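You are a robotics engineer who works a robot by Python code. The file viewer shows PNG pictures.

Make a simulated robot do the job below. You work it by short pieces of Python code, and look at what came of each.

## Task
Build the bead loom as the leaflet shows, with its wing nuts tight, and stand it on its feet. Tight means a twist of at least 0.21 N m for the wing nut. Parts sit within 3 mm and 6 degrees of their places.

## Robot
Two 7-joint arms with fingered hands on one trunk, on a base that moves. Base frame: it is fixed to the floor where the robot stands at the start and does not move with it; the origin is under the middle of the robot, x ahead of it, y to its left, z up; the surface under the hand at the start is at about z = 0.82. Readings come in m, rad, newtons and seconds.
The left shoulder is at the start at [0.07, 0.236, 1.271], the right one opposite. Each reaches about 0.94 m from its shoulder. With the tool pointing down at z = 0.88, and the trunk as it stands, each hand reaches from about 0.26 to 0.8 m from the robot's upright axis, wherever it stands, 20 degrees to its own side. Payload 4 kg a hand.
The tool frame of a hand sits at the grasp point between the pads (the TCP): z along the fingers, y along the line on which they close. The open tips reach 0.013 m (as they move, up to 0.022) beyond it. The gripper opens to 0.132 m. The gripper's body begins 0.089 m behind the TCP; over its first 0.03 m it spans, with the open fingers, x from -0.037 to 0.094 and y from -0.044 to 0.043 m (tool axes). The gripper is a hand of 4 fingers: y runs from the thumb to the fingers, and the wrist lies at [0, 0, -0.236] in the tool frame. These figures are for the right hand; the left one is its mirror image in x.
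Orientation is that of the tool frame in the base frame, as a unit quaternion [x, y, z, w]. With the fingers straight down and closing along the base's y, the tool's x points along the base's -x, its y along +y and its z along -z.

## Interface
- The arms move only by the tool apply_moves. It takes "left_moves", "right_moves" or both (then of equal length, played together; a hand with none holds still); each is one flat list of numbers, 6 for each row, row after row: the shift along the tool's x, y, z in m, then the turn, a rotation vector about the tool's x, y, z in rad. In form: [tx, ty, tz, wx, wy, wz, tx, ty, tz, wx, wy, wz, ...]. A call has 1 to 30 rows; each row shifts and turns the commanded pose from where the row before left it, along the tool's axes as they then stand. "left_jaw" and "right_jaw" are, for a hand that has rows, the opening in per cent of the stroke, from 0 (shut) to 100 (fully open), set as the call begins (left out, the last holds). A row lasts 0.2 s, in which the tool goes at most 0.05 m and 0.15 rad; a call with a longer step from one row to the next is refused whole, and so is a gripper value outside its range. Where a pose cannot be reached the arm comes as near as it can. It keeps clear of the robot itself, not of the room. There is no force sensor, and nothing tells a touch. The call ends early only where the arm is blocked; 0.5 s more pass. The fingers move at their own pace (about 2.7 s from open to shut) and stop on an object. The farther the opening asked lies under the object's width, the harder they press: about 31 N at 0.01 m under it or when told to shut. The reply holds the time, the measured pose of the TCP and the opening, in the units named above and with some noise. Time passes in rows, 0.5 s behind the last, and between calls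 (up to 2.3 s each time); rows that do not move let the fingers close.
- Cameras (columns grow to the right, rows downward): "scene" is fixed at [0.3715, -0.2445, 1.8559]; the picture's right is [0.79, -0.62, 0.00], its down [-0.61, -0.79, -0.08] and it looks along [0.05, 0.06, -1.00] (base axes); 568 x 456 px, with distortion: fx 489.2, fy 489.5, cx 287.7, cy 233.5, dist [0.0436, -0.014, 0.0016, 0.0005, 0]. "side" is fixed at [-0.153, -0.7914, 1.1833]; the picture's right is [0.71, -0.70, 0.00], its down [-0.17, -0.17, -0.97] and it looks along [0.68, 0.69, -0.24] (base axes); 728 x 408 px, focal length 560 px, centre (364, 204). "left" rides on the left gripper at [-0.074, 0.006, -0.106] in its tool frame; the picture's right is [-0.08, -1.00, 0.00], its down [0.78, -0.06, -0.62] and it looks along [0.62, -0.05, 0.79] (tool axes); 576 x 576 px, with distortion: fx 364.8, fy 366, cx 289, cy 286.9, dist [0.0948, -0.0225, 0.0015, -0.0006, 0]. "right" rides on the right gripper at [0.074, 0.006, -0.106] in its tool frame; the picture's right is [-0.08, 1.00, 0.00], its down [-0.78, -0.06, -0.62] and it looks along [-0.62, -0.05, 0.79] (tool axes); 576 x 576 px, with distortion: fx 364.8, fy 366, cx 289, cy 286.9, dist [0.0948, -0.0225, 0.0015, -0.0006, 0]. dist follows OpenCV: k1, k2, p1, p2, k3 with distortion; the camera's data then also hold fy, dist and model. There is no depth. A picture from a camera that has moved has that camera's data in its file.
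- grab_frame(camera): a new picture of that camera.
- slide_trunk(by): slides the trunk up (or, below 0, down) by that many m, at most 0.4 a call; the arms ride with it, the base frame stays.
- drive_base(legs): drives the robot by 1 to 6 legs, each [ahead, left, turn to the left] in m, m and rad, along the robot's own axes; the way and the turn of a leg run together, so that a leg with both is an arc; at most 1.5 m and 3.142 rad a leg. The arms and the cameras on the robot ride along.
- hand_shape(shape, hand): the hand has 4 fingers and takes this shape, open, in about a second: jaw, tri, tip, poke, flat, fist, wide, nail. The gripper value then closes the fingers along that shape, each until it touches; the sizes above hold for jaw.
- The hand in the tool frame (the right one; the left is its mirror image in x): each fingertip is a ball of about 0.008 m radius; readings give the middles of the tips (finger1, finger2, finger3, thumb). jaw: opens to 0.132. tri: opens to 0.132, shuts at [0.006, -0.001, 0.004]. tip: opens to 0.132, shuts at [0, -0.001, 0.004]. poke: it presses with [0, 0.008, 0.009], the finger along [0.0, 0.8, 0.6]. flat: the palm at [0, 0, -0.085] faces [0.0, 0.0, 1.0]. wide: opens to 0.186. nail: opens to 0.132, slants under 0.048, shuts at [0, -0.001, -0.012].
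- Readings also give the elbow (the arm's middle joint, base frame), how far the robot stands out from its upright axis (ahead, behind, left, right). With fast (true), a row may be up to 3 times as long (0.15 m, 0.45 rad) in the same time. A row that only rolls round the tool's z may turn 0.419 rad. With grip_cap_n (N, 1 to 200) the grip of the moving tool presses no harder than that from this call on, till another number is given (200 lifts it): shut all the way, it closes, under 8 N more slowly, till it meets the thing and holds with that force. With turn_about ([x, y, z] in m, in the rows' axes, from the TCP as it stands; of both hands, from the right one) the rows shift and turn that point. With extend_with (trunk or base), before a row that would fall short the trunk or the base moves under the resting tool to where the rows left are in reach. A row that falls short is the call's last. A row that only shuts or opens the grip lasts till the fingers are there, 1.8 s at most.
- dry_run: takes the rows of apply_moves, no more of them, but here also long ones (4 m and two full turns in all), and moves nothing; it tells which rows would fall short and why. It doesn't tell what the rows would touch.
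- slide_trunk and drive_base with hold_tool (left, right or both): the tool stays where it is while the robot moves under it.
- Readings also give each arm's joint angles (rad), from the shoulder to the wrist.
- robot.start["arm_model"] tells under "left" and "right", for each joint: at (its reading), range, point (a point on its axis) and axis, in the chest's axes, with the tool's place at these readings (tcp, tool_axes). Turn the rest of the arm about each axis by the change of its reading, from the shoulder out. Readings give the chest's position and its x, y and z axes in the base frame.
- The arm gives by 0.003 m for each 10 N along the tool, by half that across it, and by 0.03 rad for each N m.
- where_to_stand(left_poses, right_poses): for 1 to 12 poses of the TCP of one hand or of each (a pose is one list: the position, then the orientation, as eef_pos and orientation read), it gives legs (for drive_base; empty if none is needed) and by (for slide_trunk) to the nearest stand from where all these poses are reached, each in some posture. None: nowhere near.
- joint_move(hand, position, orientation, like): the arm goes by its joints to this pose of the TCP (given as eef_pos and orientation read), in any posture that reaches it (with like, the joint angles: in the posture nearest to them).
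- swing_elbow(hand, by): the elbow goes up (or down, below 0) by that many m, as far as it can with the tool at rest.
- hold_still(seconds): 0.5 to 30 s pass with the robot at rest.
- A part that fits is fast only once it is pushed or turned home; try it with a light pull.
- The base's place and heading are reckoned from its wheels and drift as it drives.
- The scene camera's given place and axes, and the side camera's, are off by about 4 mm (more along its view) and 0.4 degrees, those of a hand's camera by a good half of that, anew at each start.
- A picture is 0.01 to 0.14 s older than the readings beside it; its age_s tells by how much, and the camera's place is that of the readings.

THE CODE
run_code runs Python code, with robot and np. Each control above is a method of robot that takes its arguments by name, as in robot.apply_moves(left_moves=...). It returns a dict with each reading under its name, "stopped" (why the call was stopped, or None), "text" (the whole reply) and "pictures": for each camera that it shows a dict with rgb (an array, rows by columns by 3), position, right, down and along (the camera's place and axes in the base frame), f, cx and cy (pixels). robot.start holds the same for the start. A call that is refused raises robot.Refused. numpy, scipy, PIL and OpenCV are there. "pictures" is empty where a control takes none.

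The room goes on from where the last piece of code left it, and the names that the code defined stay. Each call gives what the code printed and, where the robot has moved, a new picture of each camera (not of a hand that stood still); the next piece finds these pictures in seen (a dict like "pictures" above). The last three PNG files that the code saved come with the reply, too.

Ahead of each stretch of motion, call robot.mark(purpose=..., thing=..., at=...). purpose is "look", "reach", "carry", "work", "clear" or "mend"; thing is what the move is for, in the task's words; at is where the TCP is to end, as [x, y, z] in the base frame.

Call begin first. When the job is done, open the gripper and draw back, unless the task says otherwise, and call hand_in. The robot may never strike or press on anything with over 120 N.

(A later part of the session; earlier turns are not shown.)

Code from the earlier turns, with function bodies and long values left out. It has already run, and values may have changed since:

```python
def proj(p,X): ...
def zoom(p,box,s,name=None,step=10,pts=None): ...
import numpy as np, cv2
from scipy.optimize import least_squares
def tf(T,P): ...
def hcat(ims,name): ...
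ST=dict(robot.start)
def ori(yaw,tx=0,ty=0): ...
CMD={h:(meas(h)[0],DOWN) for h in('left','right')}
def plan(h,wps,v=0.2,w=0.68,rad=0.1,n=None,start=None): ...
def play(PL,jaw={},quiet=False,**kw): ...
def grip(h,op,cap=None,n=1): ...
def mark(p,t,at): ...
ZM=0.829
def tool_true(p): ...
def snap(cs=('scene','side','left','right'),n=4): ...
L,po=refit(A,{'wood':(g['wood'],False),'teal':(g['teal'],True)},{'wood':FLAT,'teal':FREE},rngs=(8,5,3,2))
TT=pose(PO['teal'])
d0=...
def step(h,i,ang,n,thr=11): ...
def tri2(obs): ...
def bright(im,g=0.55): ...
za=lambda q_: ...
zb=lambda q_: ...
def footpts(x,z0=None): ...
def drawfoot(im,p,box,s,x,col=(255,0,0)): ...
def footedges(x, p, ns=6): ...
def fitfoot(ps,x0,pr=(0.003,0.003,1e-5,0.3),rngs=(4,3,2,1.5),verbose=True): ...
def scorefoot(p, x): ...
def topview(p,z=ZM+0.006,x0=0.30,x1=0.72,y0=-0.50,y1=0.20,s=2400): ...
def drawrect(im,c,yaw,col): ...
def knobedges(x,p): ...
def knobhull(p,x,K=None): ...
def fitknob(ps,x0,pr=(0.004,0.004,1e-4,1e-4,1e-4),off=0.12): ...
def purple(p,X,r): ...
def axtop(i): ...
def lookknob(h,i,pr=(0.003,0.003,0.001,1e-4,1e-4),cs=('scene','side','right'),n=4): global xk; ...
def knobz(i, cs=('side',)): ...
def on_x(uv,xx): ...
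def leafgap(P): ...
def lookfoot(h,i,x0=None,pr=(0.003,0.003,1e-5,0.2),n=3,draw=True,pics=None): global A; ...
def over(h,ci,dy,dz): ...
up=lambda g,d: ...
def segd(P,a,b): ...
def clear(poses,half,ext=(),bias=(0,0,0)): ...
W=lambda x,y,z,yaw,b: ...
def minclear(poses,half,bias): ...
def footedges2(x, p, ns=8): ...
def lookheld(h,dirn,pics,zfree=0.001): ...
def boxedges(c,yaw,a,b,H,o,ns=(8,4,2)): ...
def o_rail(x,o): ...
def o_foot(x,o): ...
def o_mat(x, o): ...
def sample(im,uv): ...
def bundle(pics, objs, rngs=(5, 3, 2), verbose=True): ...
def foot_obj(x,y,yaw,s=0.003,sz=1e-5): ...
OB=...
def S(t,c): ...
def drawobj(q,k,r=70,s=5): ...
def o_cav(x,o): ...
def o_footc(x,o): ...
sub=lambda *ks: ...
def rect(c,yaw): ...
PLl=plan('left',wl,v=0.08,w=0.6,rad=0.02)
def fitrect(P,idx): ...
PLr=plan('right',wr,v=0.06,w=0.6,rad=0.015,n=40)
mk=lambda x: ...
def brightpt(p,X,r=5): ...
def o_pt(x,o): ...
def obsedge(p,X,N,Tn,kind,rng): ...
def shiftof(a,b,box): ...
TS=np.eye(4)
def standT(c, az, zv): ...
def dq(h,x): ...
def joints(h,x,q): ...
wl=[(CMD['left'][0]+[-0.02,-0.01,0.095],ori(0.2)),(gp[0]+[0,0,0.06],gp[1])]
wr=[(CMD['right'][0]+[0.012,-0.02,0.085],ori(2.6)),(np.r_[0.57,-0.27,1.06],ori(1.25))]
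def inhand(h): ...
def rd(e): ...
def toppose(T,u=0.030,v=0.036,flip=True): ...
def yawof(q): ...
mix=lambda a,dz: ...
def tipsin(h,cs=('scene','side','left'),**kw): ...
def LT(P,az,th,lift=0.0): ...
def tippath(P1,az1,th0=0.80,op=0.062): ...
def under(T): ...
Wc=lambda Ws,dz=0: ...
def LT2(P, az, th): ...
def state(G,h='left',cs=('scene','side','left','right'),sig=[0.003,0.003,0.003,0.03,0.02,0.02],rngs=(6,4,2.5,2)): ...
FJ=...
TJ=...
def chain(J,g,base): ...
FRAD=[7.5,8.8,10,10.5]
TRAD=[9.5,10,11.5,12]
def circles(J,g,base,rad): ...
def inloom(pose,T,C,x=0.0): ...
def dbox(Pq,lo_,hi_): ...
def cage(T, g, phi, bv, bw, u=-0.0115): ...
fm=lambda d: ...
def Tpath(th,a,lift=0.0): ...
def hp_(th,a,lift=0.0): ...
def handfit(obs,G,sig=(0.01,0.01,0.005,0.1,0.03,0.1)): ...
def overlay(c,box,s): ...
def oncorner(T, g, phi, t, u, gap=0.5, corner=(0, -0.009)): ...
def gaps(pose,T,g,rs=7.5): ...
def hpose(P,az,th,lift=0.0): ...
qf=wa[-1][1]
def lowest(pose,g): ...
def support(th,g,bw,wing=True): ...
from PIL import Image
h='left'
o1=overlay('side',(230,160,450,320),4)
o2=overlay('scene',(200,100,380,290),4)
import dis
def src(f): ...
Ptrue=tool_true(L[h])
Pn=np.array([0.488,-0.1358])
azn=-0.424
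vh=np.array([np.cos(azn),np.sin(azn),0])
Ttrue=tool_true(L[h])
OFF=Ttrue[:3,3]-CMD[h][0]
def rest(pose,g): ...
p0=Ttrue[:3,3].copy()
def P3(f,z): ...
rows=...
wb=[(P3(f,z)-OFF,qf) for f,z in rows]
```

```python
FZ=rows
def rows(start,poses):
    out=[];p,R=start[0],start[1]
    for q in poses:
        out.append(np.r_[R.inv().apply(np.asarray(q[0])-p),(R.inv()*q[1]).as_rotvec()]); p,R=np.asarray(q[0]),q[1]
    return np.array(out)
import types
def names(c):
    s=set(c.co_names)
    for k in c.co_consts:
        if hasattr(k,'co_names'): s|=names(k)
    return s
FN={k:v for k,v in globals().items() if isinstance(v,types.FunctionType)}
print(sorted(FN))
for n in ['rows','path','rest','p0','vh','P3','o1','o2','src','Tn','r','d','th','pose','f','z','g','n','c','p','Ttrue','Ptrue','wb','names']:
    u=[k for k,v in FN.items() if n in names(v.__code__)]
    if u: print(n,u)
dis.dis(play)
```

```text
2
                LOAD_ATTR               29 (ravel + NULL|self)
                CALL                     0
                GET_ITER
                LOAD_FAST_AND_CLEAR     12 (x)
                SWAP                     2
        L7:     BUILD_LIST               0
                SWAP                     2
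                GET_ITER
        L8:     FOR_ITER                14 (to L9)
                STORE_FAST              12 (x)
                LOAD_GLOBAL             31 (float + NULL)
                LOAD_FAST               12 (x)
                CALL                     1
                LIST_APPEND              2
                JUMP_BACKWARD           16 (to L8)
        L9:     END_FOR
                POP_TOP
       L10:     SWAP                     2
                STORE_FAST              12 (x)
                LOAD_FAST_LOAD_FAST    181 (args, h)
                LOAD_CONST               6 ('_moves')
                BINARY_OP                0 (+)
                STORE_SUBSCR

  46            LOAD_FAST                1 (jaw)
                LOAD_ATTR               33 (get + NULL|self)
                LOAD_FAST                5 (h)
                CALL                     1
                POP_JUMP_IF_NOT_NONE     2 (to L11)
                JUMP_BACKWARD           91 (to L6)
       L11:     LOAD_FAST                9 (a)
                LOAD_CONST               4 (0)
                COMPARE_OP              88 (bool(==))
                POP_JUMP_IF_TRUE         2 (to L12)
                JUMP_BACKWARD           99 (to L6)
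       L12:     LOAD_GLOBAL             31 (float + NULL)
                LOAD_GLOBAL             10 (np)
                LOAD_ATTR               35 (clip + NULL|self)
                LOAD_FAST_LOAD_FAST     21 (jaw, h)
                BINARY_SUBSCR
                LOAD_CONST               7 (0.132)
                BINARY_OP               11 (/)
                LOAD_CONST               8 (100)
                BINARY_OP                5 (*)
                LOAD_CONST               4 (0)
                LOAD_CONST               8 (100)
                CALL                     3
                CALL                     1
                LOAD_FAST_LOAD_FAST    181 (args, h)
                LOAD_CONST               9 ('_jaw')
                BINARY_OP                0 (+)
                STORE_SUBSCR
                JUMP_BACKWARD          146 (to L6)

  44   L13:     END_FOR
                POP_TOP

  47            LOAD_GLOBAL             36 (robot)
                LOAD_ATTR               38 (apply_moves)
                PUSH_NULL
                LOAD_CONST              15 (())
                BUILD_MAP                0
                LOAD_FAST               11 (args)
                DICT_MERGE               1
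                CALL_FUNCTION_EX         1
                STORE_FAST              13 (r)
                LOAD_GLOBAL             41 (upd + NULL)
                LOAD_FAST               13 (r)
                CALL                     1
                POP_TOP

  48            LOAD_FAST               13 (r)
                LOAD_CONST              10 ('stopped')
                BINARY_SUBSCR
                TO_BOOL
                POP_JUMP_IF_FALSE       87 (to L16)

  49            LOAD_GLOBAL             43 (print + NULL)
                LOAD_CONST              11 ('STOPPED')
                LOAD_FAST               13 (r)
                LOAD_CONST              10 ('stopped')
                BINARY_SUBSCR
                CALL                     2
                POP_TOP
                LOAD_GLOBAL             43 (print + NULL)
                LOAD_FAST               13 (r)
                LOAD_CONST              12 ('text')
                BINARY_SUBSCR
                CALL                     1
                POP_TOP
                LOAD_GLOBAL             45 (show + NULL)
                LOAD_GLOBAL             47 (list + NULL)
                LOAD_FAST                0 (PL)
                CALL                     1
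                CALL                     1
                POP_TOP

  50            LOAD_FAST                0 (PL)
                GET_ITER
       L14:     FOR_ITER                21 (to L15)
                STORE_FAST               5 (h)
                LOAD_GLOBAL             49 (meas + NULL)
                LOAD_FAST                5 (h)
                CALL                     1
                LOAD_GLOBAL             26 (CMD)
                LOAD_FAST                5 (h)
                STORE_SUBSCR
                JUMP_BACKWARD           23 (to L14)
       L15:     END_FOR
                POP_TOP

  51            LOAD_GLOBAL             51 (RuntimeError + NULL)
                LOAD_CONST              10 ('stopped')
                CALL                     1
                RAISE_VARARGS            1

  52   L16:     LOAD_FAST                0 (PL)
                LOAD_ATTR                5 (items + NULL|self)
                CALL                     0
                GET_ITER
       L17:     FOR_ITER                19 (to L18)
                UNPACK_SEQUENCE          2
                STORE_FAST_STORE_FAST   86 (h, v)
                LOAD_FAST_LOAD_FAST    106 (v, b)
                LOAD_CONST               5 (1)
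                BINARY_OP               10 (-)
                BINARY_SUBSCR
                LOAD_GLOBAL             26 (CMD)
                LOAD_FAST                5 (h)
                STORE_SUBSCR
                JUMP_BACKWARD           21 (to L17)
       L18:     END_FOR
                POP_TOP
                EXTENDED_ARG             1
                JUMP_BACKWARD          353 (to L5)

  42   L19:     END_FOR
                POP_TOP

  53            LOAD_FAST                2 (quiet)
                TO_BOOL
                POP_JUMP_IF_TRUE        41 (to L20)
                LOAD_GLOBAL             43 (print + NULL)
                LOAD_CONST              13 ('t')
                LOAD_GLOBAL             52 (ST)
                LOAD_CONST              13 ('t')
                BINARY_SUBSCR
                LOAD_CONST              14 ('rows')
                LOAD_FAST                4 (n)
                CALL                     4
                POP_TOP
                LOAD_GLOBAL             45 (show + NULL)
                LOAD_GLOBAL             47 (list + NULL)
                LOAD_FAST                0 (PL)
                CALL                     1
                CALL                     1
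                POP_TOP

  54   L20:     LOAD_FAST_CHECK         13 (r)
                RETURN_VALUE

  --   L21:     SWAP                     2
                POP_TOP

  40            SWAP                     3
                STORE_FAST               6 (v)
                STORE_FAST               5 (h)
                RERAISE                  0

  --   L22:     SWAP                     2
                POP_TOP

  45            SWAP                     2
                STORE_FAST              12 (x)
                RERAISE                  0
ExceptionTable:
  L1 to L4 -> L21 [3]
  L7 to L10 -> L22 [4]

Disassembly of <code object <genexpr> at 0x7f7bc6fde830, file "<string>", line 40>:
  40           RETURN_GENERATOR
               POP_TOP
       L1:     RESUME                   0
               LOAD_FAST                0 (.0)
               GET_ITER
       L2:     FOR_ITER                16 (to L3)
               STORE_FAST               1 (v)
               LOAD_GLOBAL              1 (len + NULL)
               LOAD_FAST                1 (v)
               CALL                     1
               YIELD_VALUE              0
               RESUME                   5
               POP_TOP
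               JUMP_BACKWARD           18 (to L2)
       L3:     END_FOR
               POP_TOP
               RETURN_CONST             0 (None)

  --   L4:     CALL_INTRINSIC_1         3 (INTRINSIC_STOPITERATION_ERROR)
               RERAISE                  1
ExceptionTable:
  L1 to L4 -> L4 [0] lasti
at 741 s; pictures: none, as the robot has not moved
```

```python
print(sorted(FN))
for n in ['rows','path','rest','p0','vh','P3','o1','o2','src','Tn','r','d','th','pose','f','z','g','n','c','p','Ttrue','Ptrue','wb','names']:
    u=[k for k,v in FN.items() if n in names(v.__code__)]
    if u: print(n,u)
ins=list(dis.get_instructions(play))
i0=[i for i,x in enumerate(ins) if x.argval=='rows' and 'GLOBAL' in x.opname]
for i in i0: print([(x.opname,x.argrepr) for x in ins[i:i+14]])
for k in ['go','dryw','grip','track','plan']:
    ins=list(dis.get_instructions(FN[k]))
    for i in [i for i,x in enumerate(ins) if x.argval=='rows' and 'GLOBAL' in x.opname]: print(k,[(x.opname,x.argrepr) for x in ins[i:i+14]])
```

```text
['Kd', 'LT', 'LT2', 'P3', 'Pr', 'Rc', 'Rz', 'S', 'Tm', 'Tpath', 'W', 'Wc', '_obs', '_obs2', '_snap', '_upd', 'addpt', 'adj', 'allik', 'axtop', 'backp', 'balls', 'basis', 'blob', 'boxat', 'boxedges', 'brentq', 'bright', 'brightpt', 'bundle', 'cage', 'cal', 'carryroller', 'cell', 'centre', 'chain', 'circfn', 'circles', 'clear', 'clear_rods', 'crop', 'cyc', 'cyc2', 'cylsil', 'dbox', 'dense', 'dirv', 'dq', 'drawcyl', 'drawfoot', 'drawknob', 'drawlie', 'drawnut', 'drawnutx', 'drawobj', 'drawpanel', 'drawrect', 'drawroller', 'dryw', 'edgeobs', 'ell', 'f2', 'findedge', 'fitfoot', 'fith', 'fitknob', 'fitlying', 'fitmodel', 'fitnut', 'fitrect', 'fitrod', 'fitroller', 'fitroller_t', 'fittop', 'fittube', 'fittube2', 'fitwasher', 'fk', 'fm', 'foot_obj', 'footedges', 'footedges2',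 'footpts', 'fromxz', 'fwd', 'g6', 'gaps', 'gauge', 'gaussian_filter1d', 'go', 'grab', 'grip', 'handfit', 'hcat', 'holdpose', 'holep', 'holes', 'horiz', 'hp_', 'hpose', 'ik', 'ikm', 'infit', 'inhand', 'inloom', 'intool', 'iscol', 'joints', 'knobedges', 'knobhull', 'knobz', 'lag', 'leafgap', 'lean', 'least_squares', 'lieedges', 'lieshow', 'lievert', 'loc', 'locall', 'lookfoot', 'lookh', 'lookheld', 'lookknob', 'looknut', 'lookroller', 'lookteal', 'looktube', 'lookwash', 'loomfit', 'loomnow', 'loomyaw', 'lowest', 'lying', 'map_coordinates', 'mark', 'meas', 'measure_panel', 'minclear', 'minimize_scalar', 'mix', 'mk', 'names', 'nutedges', 'nutframe', 'nutgrasp', 'nutinhand', 'nutlie', 'nutnow', 'nutonmat', 'nutonrod', 'nutpiv', 'nutpose', 'nutpts', 'o_cav', 'o_foot', 'o_footc', 'o_mat', 'o_pt', 'o_rail', 'obsedge', 'on_x', 'oncorner', 'onesil', 'onz', 'ori', 'outline', 'over', 'overlay', 'pickroller', 'picktube', 'plan', 'play', 'posevec', 'proj', 'purple', 'pv', 'ray', 'rd', 'rect', 'refit', 'rend', 'res', 'rest', 'rodp', 'roll', 'rollerfit', 'rows', 'sample', 'samples', 'scorefoot', 'segd', 'servo_teal', 'setdown', 'shape', 'shiftof', 'show', 'showtips', 'sil', 'silfn', 'slide_down', 'sm', 'snap', 'snapat', 'spin', 'src', 'standT', 'start_on', 'state', 'step', 'sub', 'support', 'tealerr', 'tf', 'tippath', 'tipsin', 'tl', 'tool_at', 'tool_for', 'tool_true', 'toolof', 'toolview', 'top', 'topin', 'toppose', 'topview', 'track', 'tri', 'tri2', 'tshift', 'tubeoff', 'turnrows', 'under', 'up', 'upd', 'view3', 'viewloom', 'wang', 'whichside', 'windback', 'wingangle', 'wingdir', 'wingfit', 'wsh', 'yawof', 'z6', 'z7', 'z_', 'za', 'zb', 'zo', 'zoom', 'zp', 'zz']
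rows ['play', 'go', 'dryw', 'dq']
p0 ['mix', 'P3']
vh ['P3']
th ['rend']
pose ['refit', 'lookteal', 'posevec', 'loomnow']
g ['mix']
p ['res', 'nutnow', 'on_x']
names ['names']
[('LOAD_GLOBAL', 'rows + NULL'), ('LOAD_GLOBAL', 'CMD'), ('LOAD_FAST', 'h'), ('BINARY_SUBSCR', ''), ('LOAD_FAST_LOAD_FAST', 'v, a'), ('LOAD_FAST', 'b'), ('BINARY_SLICE', ''), ('CALL', ''), ('LOAD_ATTR', 'ravel + NULL|self'), ('CALL', ''), ('GET_ITER', ''), ('LOAD_FAST_AND_CLEAR', 'x'), ('SWAP', ''), ('BUILD_LIST', '')]
go [('LOAD_GLOBAL', 'rows + NULL'), ('LOAD_GLOBAL', 'CMD'), ('LOAD_FAST', 'h'), ('BINARY_SUBSCR', ''), ('LOAD_FAST', 'x'), ('CALL', ''), ('LOAD_ATTR', 'ravel + NULL|self'), ('CALL', ''), ('GET_ITER', ''), ('LOAD_FAST_AND_CLEAR', 'z'), ('SWAP', ''), ('BUILD_LIST', ''), ('SWAP', ''), ('GET_ITER', '')]
dryw [('LOAD_GLOBAL', 'rows + NULL'), ('LOAD_GLOBAL', 'CMD'), ('LOAD_FAST', 'h'), ('BINARY_SUBSCR', ''), ('LOAD_FAST', 'x'), ('CALL', ''), ('LOAD_ATTR', 'ravel + NULL|self'), ('CALL', ''), ('GET_ITER', ''), ('LOAD_FAST_AND_CLEAR', 'z'), ('SWAP', ''), ('BUILD_LIST', ''), ('SWAP', ''), ('GET_ITER', '')]
at 741 s; pictures: none, as the robot has not moved
```

```python
h='left'
r_=robot.dry_run(left_moves=[float(x) for x in rows(CMD[h],wb).ravel()]); print(r_['text'])
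for (f,z) in FZ[-4:]:
    ps=(P3(f,z),qf); th_,d=rest(ps,97); print(f,z,th_,fm(d),lowest(ps,97))
print(np.round(rows(CMD[h],wb)*1000,1))
```

```text
every row is in reach
left fingertips at the last pose, as now bent (base frame): [[0.401, -0.067, 0.884], [0.393, -0.089, 0.883], [0.384, -0.11, 0.883], [0.412, -0.096, 0.907]]
-42 0.886 1.5400000000000005 {'fe': 14.4, 'te': 47.1, 'fs': 99.0, 'ts': 44.4, 'wg': -1.5, 'bv': -3.1, 'bw': 21.7, 'tv': 79.1, 'tw': -57.3} 4.1153353312050704
-49 0.887 1.5707963267948966 {'fe': 20.8, 'te': 45.7, 'fs': 99.0, 'ts': 46.6, 'wg': 1.1, 'bv': 1.6, 'bw': 28.3, 'tv': 81.3, 'tw': -53.1} 5.1153353312050704
-56 0.89 1.5707963267948966 {'fe': 27.8, 'te': 42.4, 'fs': 99.0, 'ts': 49.6, 'wg': 7.4, 'bv': 4.6, 'bw': 35.3, 'tv': 84.3, 'tw': -46.1} 8.115335331205074
-60 0.897 1.5707963267948966 {'fe': 31.8, 'te': 45.0, 'fs': 99.0, 'ts': 56.6, 'wg': 12.4, 'bv': 11.6, 'bw': 39.3, 'tv': 91.3, 'tw': -42.1} 15.115335331205081
[[ 0.  -0.  -0.   0.   0.   0. ]
 [-0.1  1.9  0.5  0.   0.   0. ]
 [-0.2  4.2  0.1  0.   0.   0. ]
 [-0.2  4.2  0.1  0.   0.   0. ]
 [-0.1  2.8  0.1  0.   0.   0. ]
 [-0.1  2.5 -0.3  0.   0.   0. ]
 [-0.1  1.1 -0.3  0.   0.   0. ]
 [-0.1  0.  -1.4  0.   0.   0. ]
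 [-0.1  0.7 -2.1  0.   0.   0. ]
 [-0.3  4.3 -4.1  0.   0.   0. ]
 [-0.4  5.  -4.8  0.   0.   0. ]
 [-0.4  5.  -4.8  0.   0.   0. ]
 [-0.4  5.  -4.8  0.   0.   0. ]
 [-0.4  4.3 -5.6  0.   0.   0. ]
 [-0.4  3.  -7.   0.   0.   0. ]
 [-0.2 -2.  -7.8  0.   0.   0. ]]
at 741 s; pictures: scene, side
```

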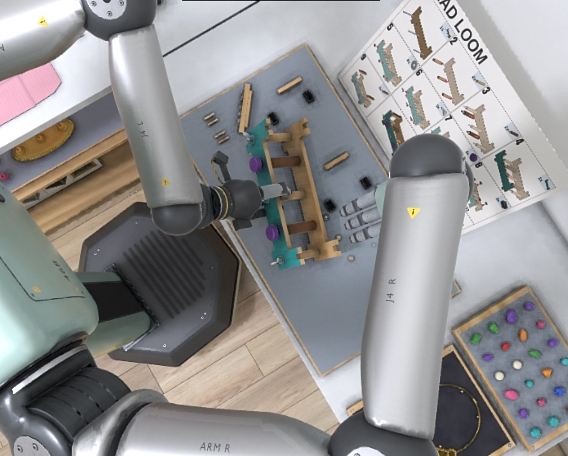

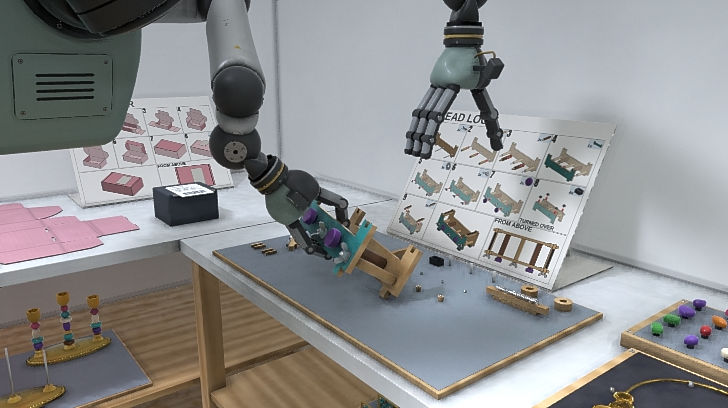

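```python
mark('carry','bead loom',wb[9][0])
r=play({h:wb[:10]},{h:0.097},grip_cap_n=25)
snap()
state(LT(Pn,azn,1.43),sig=[0.005,0.005,0.006,0.1,0.05,0.05],rngs=(12,8,6,4,2.5,2))
hcat([overlay('side',(200,180,450,330),4),overlay('scene',(190,100,370,290),4)],'/tmp/a.png')
```

```text
t 745.0 rows 10
left pos [ 0.4356 -0.107   0.8857] err mm [ 0.9  2.2 -0.1] rot err mrad [-0.2 -5.3  2.8] open 0.0979 j [ 1.66 -0.23 -2.14  2.   -1.25 -0.9   0.36]
tips in loom [[-13.3, -10.0, 2.3], [9.6, -9.2, -0.3], [32.0, -10.1, -1.9], [1.6, 81.0, -70.6]] loom [ 0.4854 -0.13    0.8445] u [-0.453 -0.892  0.002] w [-0.885  0.45   0.123] open 0.0979
theta 1.447 az -0.470 tab heights [0.3, 0.6, 12.3, 12.7] posts [91.5, 92.0] pivot [ 0.4918 -0.1333]
at 746 s; pictures: scene, left, side, a.png
```

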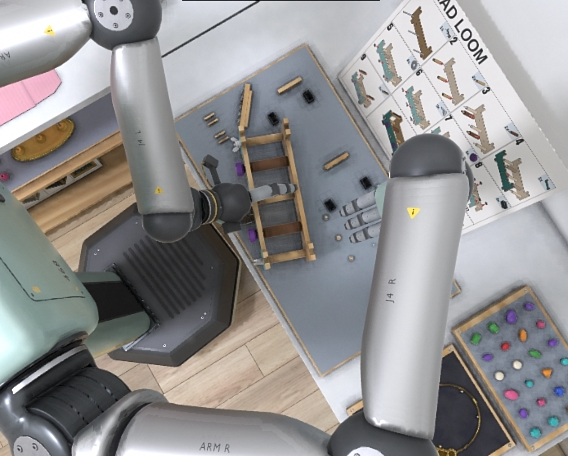

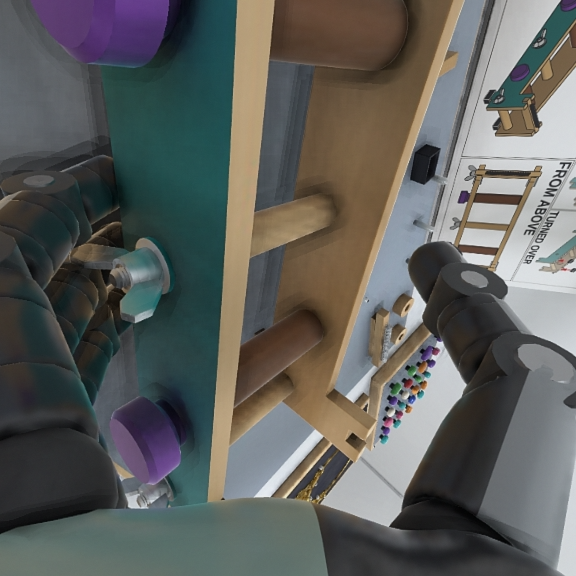

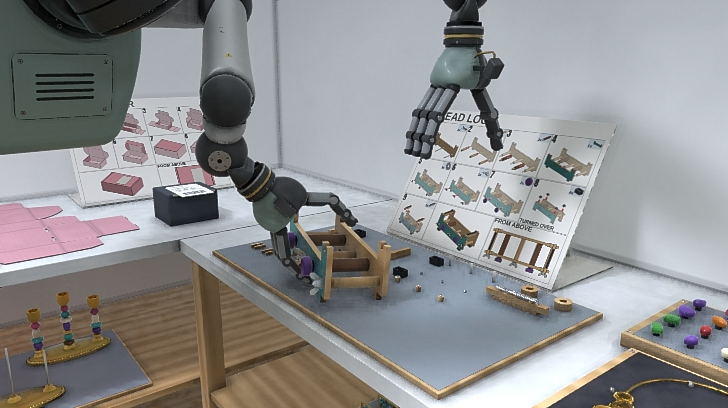

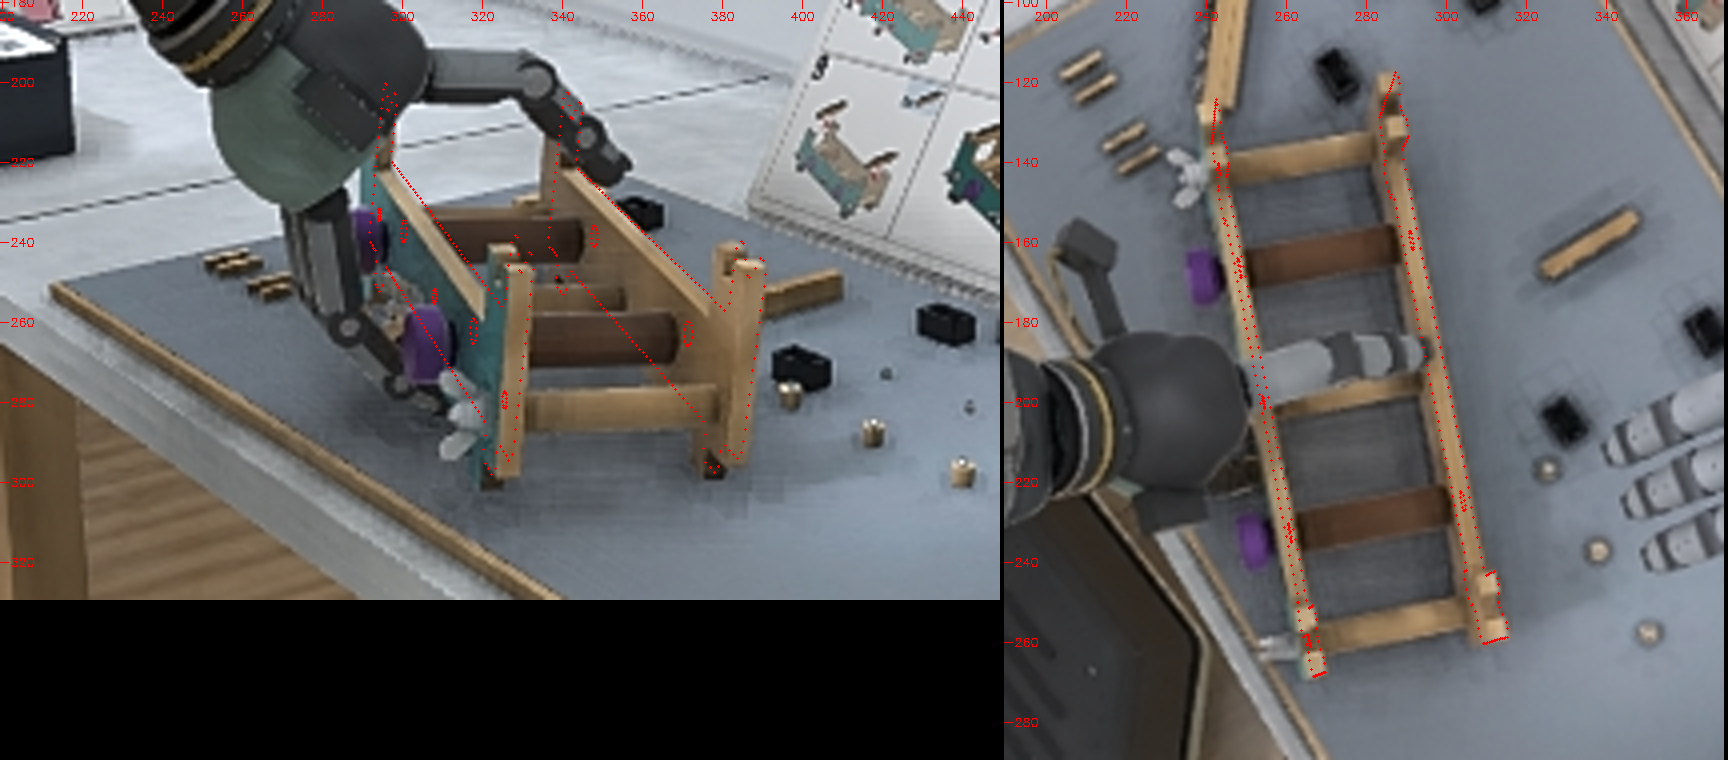

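```python
mark('clear','bead loom',wb[-1][0])
r=play({h:wb[10:]})
snap()
state(LT(Pn,azn-0.02,np.pi/2),sig=[0.005,0.005,0.002,0.01,0.03,0.01],rngs=(12,8,6,4,2.5,2))
hcat([overlay('side',(200,180,450,330),4),overlay('scene',(190,100,370,290),4)],'/tmp/a.png')
```

```text
t 747.8 rows 6
left pos [ 0.3987 -0.091   0.8982] err mm [-0.5  2.1  1.4] rot err mrad [-2.7 -2.9  6.3] open 0.0975 j [ 1.74 -0.34 -2.15  2.13 -1.4  -0.86  0.67]
tips in loom [[-13.9, 11.9, 37.3], [8.9, 12.4, 34.7], [31.2, 12.6, 32.9], [0.8, 92.7, -46.9]] loom [ 0.478  -0.1271  0.8426] u [-0.453 -0.892  0.   ] w [-0.892  0.453 -0.002] open 0.0975
theta 1.573 az -0.470 tab heights [-0.4, -0.4, -0.6, -0.6] posts [91.6, 91.6] pivot [ 0.4861 -0.1311]
at 748 s; pictures: scene, left, side, a.png
```

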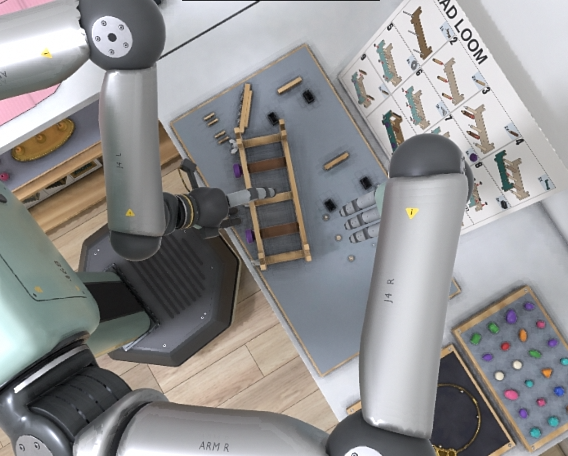

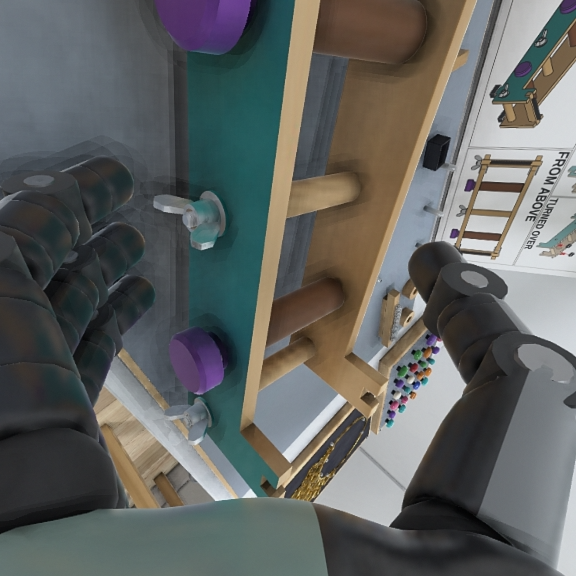

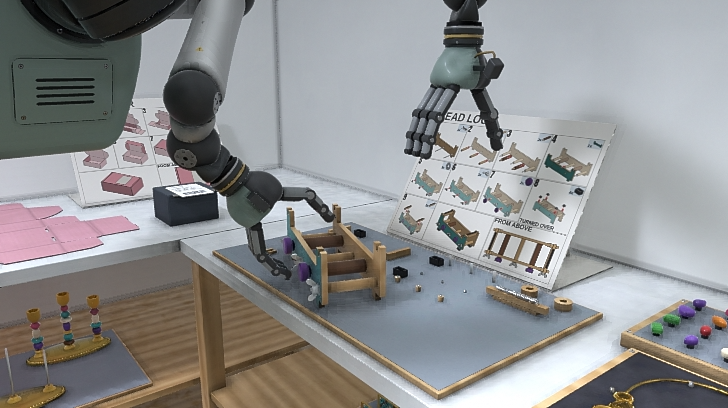

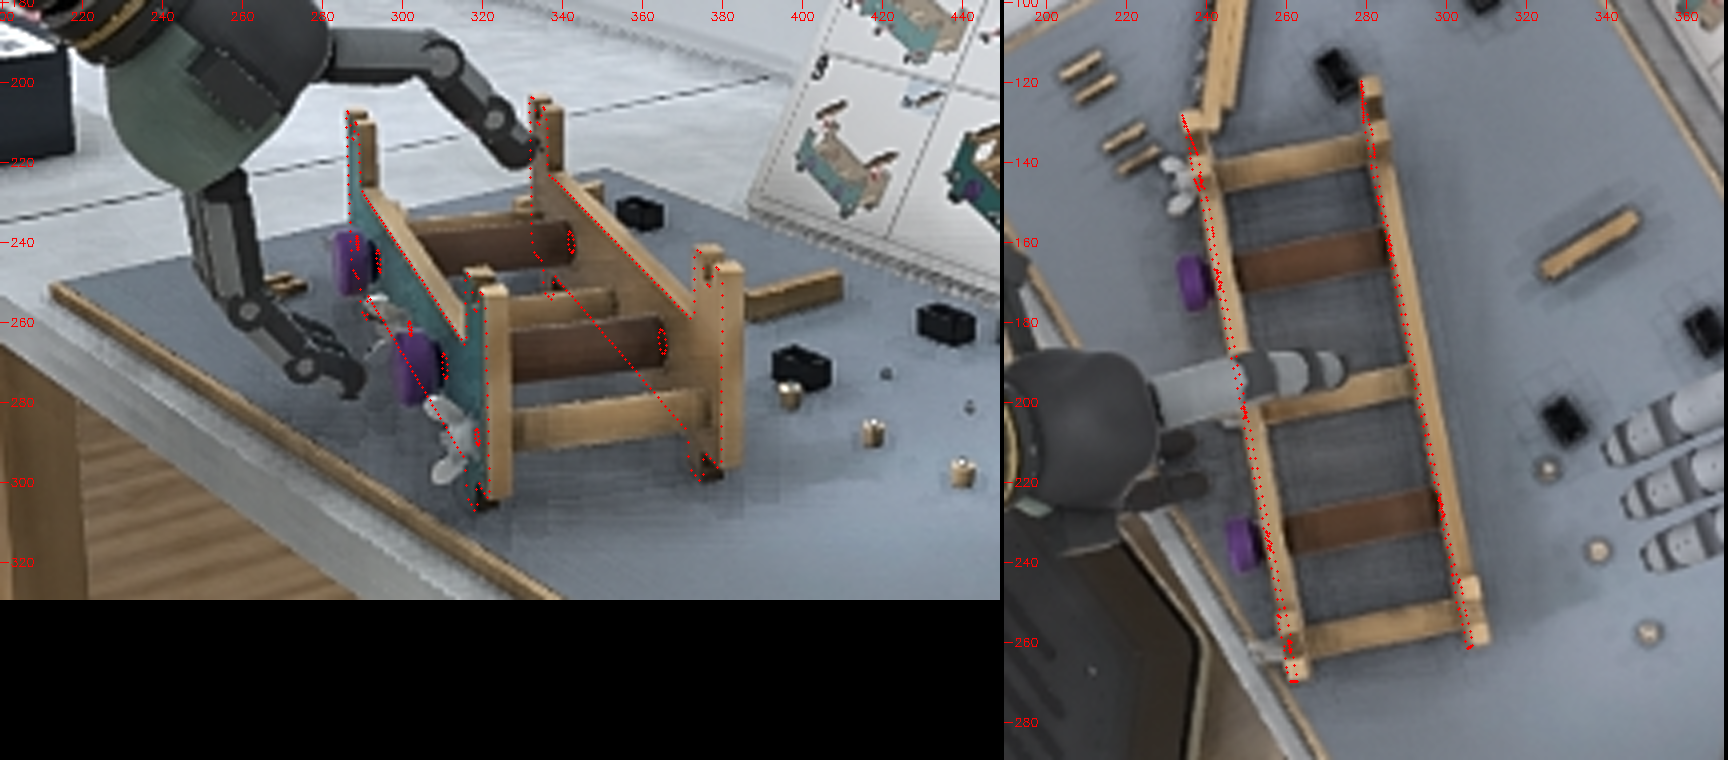

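```python
TL0=TT.copy(); print(TL0)
gr=np.array([[u,v,w] for u in (0,) for v in (0,18,37) for w in (0,19)])*1e-3
im=zoom(L['left'],(130,160,290,290),7,pts=tf(TT,gr))
Image.fromarray(im).save('/tmp/a.png')
print(np.round(proj(L['left'],tf(TT,gr)),1))
print(toppose(TT,-7.5,37), toppose(TT,-0.0075,0.037))
```

```text
<lambda> (*ks)
[[-0.4526 -0.0021 -0.8917  0.3988]
 [-0.8917  0.0011  0.4526 -0.0869]
 [ 0.0001  1.     -0.0024  0.8424]
 [ 0.      0.      0.      1.    ]]
[[188.6 197.1]
 [144.8 203.9]
 [213.9 214. ]
 [169.8 222.9]
 [244.1 234. ]
 [199.9 245.7]]
(array([ 3.76  ,  6.6212, 37.8418]), Rotation.from_matrix(array([[ 0.4526,  0.8917,  0.0021],
                            [ 0.8917, -0.4526, -0.0011],
                            [-0.0001,  0.0024, -1.    ]]))) (array([ 0.4458, -0.1023,  0.8795]), Rotation.from_matrix(array([[ 0.4526,  0.8917,  0.0021],
                            [ 0.8917, -0.4526, -0.0011],
                            [-0.0001,  0.0024, -1.    ]])))
at 748 s; pictures: a.png
```

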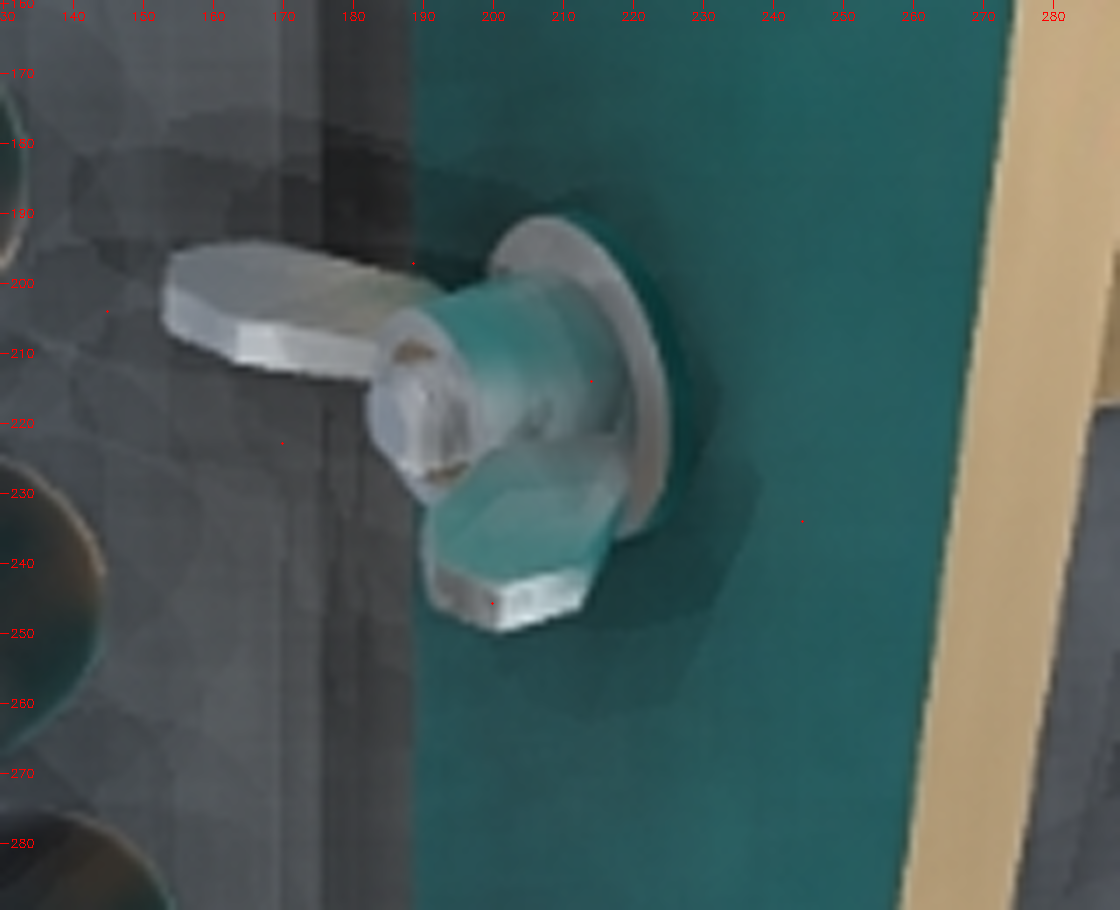

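```python
def rs_(x):
    rho,w,ph=x
    P=np.array([[rho*np.sin(ph),18+rho*np.cos(ph),w],[-rho*np.sin(ph),18-rho*np.cos(ph),w]])*1e-3
    return (proj(L['left'],tf(TT,P))+[0,-0.8]-np.array([[200.5,246],[153.5,201.5]])).ravel()
s_=least_squares(rs_,[18,17,0]); print(s_.x,s_.fun, 'upper tip u',s_.x[0]*np.sin(s_.x[2]))
print(list(OB.keys()))
print(TS)
print(ST['right'] if 'right' in ST else ST.keys())
```

```text
[15.9938 16.7336  0.1166] [-0.166  -1.7383 -0.5495 -1.733 ] upper tip u 1.86129417978647
['railL', 'railR', 'mat', 'F1', 'F2', 'F3o', 'F4o', 'NL', 'FRt', 'FL', 'NR', 'lp1', 'st1', 'st2']
[[-0.0891  0.     -0.996   0.5332]
 [-0.996   0.      0.0891 -0.0799]
 [ 0.      1.     -0.      0.8455]
 [ 0.      0.      0.      1.    ]]
dict_keys(['stopped', 'text', 't', 'left_eef_pos', 'left_orientation', 'left_opening', 'left_shape', 'left_fingertips', 'left_joint angles', 'left_elbow', 'right_eef_pos', 'right_orientation', 'right_opening', 'right_shape', 'right_fingertips', 'right_joint angles', 'right_elbow', 'trunk travel left (down, up)', 'robot x, y, heading', 'stands out', 'chest position', 'chest axes', 'pictures', 'arm_model', "left joints allow a turn about the tool's z of", "right joints allow a turn about the tool's z of"])
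at 748 s; pictures: none, as the robot has not moved
```

```python
TL0=standT((TT@np.array([0,0,-0.0489,1]))[:2],-0.470,0.843) if False else TT.copy()
az0=-0.470; vh0=np.array([np.cos(az0),np.sin(az0),0]); uh0=np.array([np.sin(az0),-np.cos(az0),0]); c0=np.r_[(TT@np.array([0,0,-0.0489,1]))[:2],0]
gp=c0-0.009*uh0+[0,0,ZM+0.014+0.037+0.0045]; gq=ori(az0+np.pi/2)
print(gp,c0,gq.as_matrix())
pl=CMD['left'][0]
wl=[(pl+[-0.003,0.01,0.05],qf),(np.array([0.45,0.03,0.985]),ori(1.15)*Rotation.from_rotvec((ori(1.15).inv()*qf).as_rotvec()*0.35)),(np.array([0.50,0.125,0.965]),ori(1.1))]
PLl=plan('left',wl,v=0.16)
wr=[(gp-0.005*vh0+[0.01,-0.02,0.11],gq),(gp-0.005*vh0+[0,0,0.05],gq),(gp-0.005*vh0,gq,0.08)]
PLr=plan('right',wr,v=0.16)
print(len(PLl),len(PLr))
print(dq('left',PLl)); print(dq('right',PLr))
d0=4
PLr2=[CMD['right']]*d0+PLr; PLl2=PLl+[PLl[-1]]*(len(PLr2)-len(PLl))
for a,b in zip(PLl2,PLr2): print(np.round(a[0],3),np.round(b[0],3),round(np.linalg.norm(a[0]-b[0]),3))
```

```text
[ 0.4465 -0.101   0.8845] [ 0.4425 -0.109   0.    ] [[-0.4529 -0.8916  0.    ]
 [-0.8916  0.4529  0.    ]
 [-0.      0.     -1.    ]]
Traceback (most recent call last):
  File "code414", line 6, in <module>
    wl=[(pl+[-0.003,0.01,0.05],qf),(np.array([0.45,0.03,0.985]),ori(1.15)*Rotation.from_rotvec((ori(1.15).inv()*qf).as_rotvec()*0.35)),(np.array([0.50,0.125,0.965]),ori(1.1))]
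                                                                          ^^^^^^^^
NameError: name 'Rotation' is not defined
at 748 s; pictures: none, as the robot has not moved
```

```python
from scipy.spatial.transform import Rotation
wl=[(pl+[-0.003,0.01,0.05],qf),(np.array([0.45,0.03,0.985]),ori(1.15)*Rotation.from_rotvec((ori(1.15).inv()*qf).as_rotvec()*0.35)),(np.array([0.50,0.125,0.965]),ori(1.1))]
PLl=plan('left',wl,v=0.16)
wr=[(gp-0.005*vh0+[0.01,-0.02,0.11],gq),(gp-0.005*vh0+[0,0,0.05],gq),(gp-0.005*vh0,gq,0.08)]
PLr=plan('right',wr,v=0.16)
print(len(PLl),len(PLr))
print(dq('left',PLl)); print(dq('right',PLr))
d0=4
PLr2=[CMD['right']]*d0+PLr; PLl2=PLl+[PLl[-1]]*(len(PLr2)-len(PLl))
for a,b in zip(PLl2,PLr2): print(np.round(a[0],3),np.round(b[0],3),round(np.linalg.norm(a[0]-b[0]),3))
```

```text
11 13
every row is in reach
every row is in reach
[ 0.398 -0.09   0.91 ] [ 0.57 -0.27  1.06] 0.29
[ 0.398 -0.084  0.934] [ 0.57 -0.27  1.06] 0.283
[ 0.405 -0.066  0.952] [ 0.57 -0.27  1.06] 0.284
[ 0.417 -0.04   0.961] [ 0.57 -0.27  1.06] 0.293
[ 0.429 -0.014  0.97 ] [ 0.562 -0.26   1.056] 0.292
[0.441 0.011 0.978] [ 0.545 -0.238  1.046] 0.278
[0.454 0.037 0.982] [ 0.527 -0.215  1.036] 0.268
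[0.468 0.064 0.978] [ 0.509 -0.191  1.026] 0.263
[0.482 0.09  0.972] [ 0.491 -0.168  1.016] 0.262
[0.494 0.113 0.967] [ 0.472 -0.145  1.006] 0.262
[0.5   0.125 0.965] [ 0.456 -0.124  0.993] 0.254
[0.5   0.125 0.965] [ 0.448 -0.11   0.968] 0.241
[0.5   0.125 0.965] [ 0.444 -0.102  0.942] 0.235
[0.5   0.125 0.965] [ 0.442 -0.099  0.922] 0.235
[0.5   0.125 0.965] [ 0.442 -0.099  0.906] 0.238
[0.5   0.125 0.965] [ 0.442 -0.099  0.891] 0.243
[0.5   0.125 0.965] [ 0.442 -0.099  0.884] 0.245
at 748 s; pictures: scene, side
```

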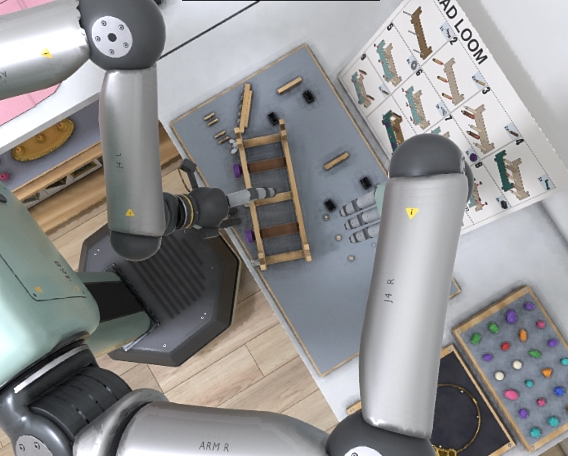

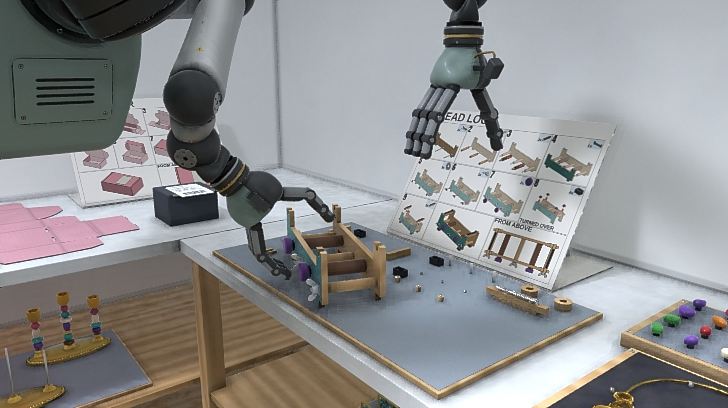

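```python
mark('reach','bead loom',PLr2[-1][0])
r=play({'left':PLl2,'right':PLr2})
snap()
h='right'
state(TL0,h='right',sig=[0.002,0.002,0.001,0.004,0.01,0.004],rngs=(8,6,4,2.5,2))
Image.fromarray(overlay('right',(0,0,576,576),2)).save('/tmp/a.png')
print(np.round((np.linalg.inv(TT)@tool_true(L['right']))[:3]*[1,1,1,1000],3))
```

```text
t 752.3 rows 17
left pos [0.5001 0.1271 0.9682] err mm [0.1 2.1 3.2] rot err mrad [-3.8  2.4  5.5] open 0.0975 j [ 1.96  0.47 -2.05  1.89 -1.18  0.23 -0.65]
right pos [ 0.4417 -0.0968  0.8843] err mm [-0.4  1.9 -0.2] rot err mrad [2.4 3.8 7.5] open 0.1319 j [ 1.8   0.4  -2.09  2.   -1.09  0.02  0.44]
tips in loom [[14.1, 37.2, 29.7], [-9.1, 36.4, 29.4], [-32.2, 35.5, 29.9], [-9.9, 36.7, -120.1]] loom [ 0.4777 -0.1264  0.8433] u [-0.453 -0.892  0.001] w [-0.892  0.453 -0.002] open 0.1319
theta 1.572 az -0.470 tab heights [0.2, 0.5, 0.0, 0.3] posts [92.2, 92.5] pivot [ 0.4857 -0.1305]
[[  1.      0.006   0.001  -9.554]
 [  0.001   0.002  -1.     41.257]
 [ -0.006   1.      0.002 -43.936]]
at 752 s; pictures: scene, right, left, side, a.png
```

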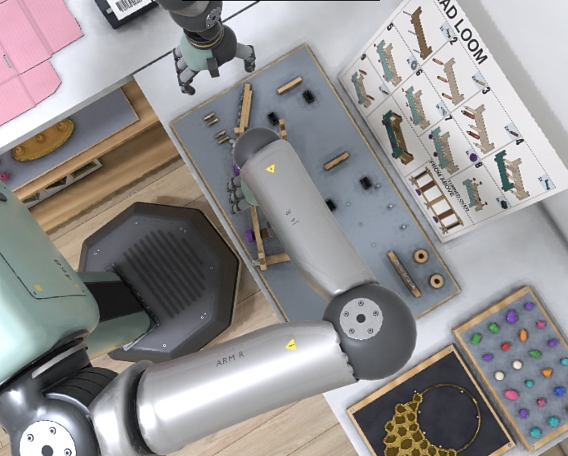

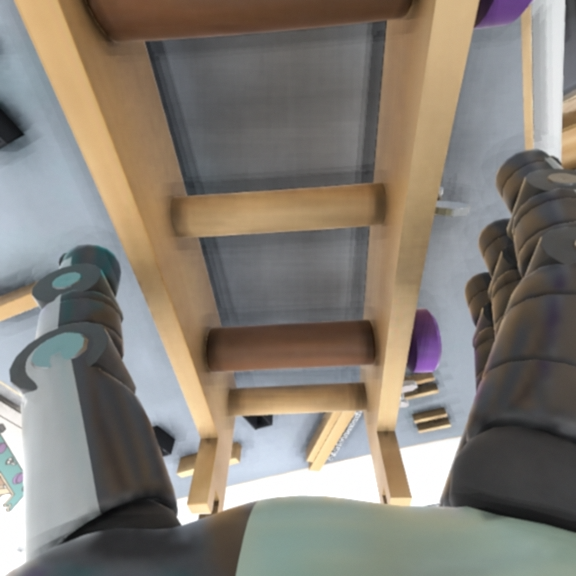

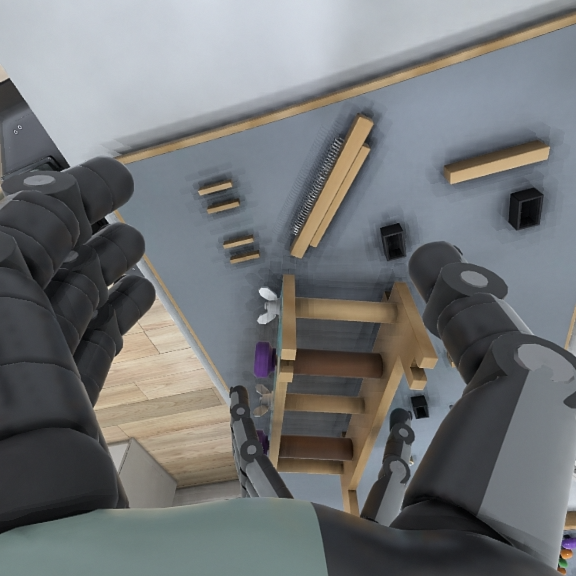

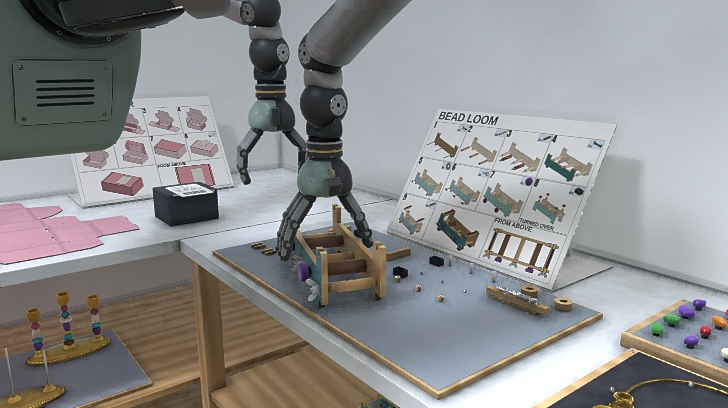

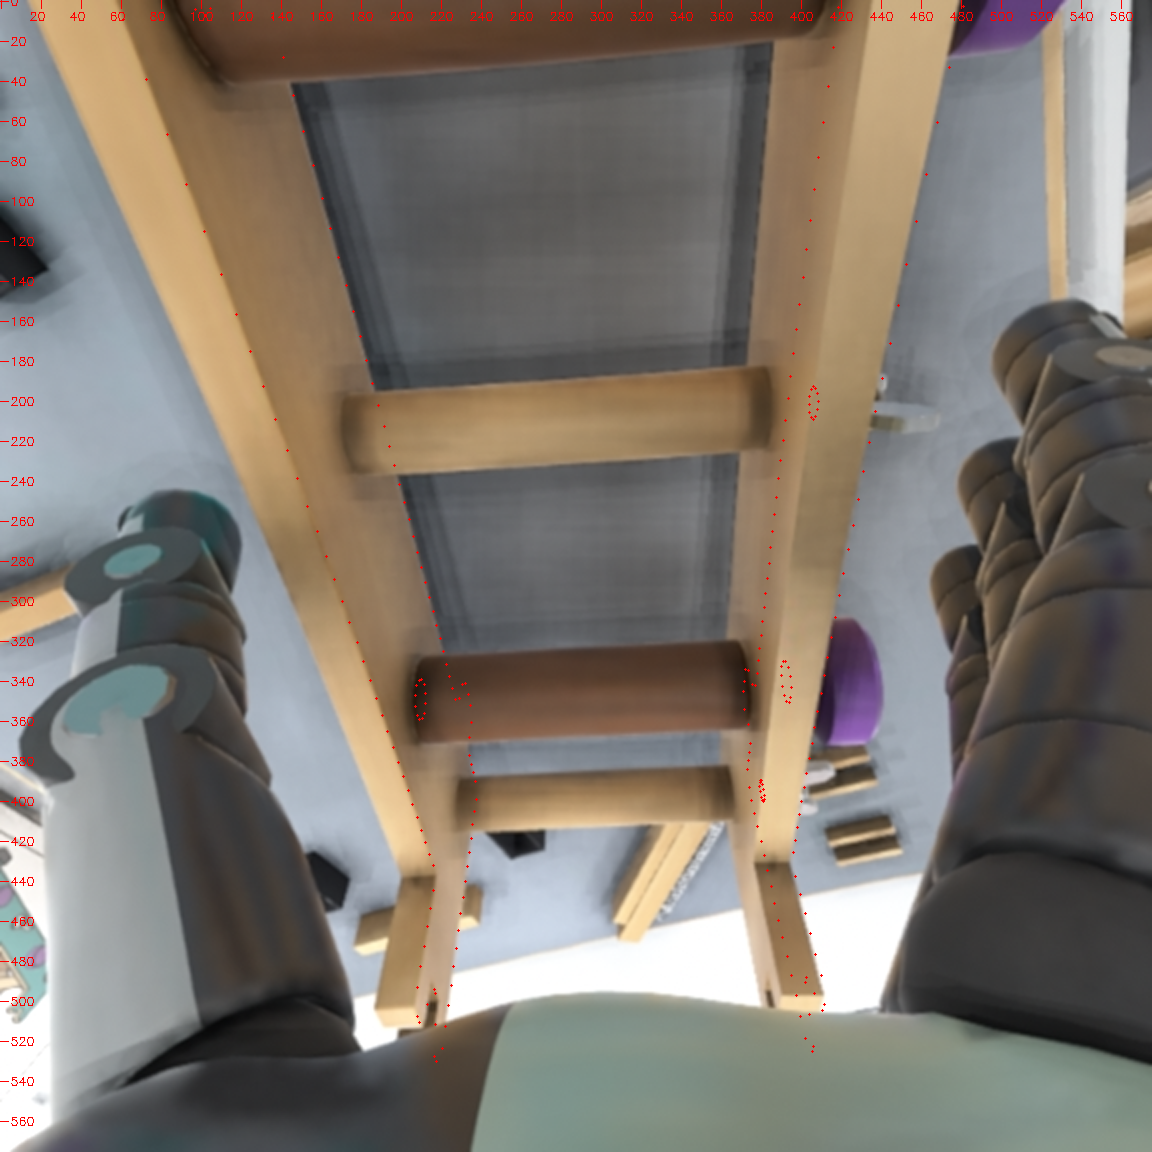

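```python
h='right'
pA,qA=CMD[h]
tgt=pA+0.0052*vh0
mark('reach','bead loom',tgt)
r=play({h:[(pA+0.0026*vh0,qA),(tgt,qA),(tgt,qA),(tgt,qA)]},{h:0.082},grip_cap_n=22)
print(grip(h,0.082,22) and '')
snap()
state(TT.copy(),h='right',sig=[0.002,0.002,0.001,0.004,0.01,0.004],rngs=(8,6,4,2.5,2))
REL0=np.linalg.inv(TT)@tool_true(L['right'])
print(np.round(REL0[:3]*[1,1,1,1000],3))
```

```text
t 753.6 rows 4
right pos [ 0.4445 -0.1011  0.8838] err mm [-2.2 -0.  -0.7] rot err mrad [0.7 2.8 4.7] open 0.0936 j [ 1.8   0.4  -2.1   1.99 -1.09  0.02  0.43]
t 754.1 rows 1
right pos [ 0.4462 -0.1013  0.8838] err mm [-0.5 -0.2 -0.7] rot err mrad [0.7 2.8 4.7] open 0.09 j [ 1.8   0.4  -2.1   1.98 -1.09  0.03  0.42]
[[ 0.0233  0.0536  0.0056]
 [-0.0001  0.0518  0.005 ]
 [-0.0231  0.0512  0.0047]
 [ 0.0001 -0.0589  0.0038]]

tips in loom [[15.3, 35.1, 7.4], [-8.1, 35.6, 5.8], [-31.2, 35.9, 5.4], [-8.9, 35.7, -104.9]] loom [ 0.4805 -0.1285  0.844 ] u [-0.455 -0.891  0.001] w [-0.891  0.455 -0.006] open 0.09
theta 1.576 az -0.472 tab heights [0.9, 1.1, 0.3, 0.6] posts [92.9, 93.1] pivot [ 0.4885 -0.1326]
[[  1.      0.008   0.001  -8.478]
 [  0.001   0.01   -1.     40.085]
 [ -0.008   1.      0.01  -46.076]]
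at 756 s; pictures: scene, right, side
```

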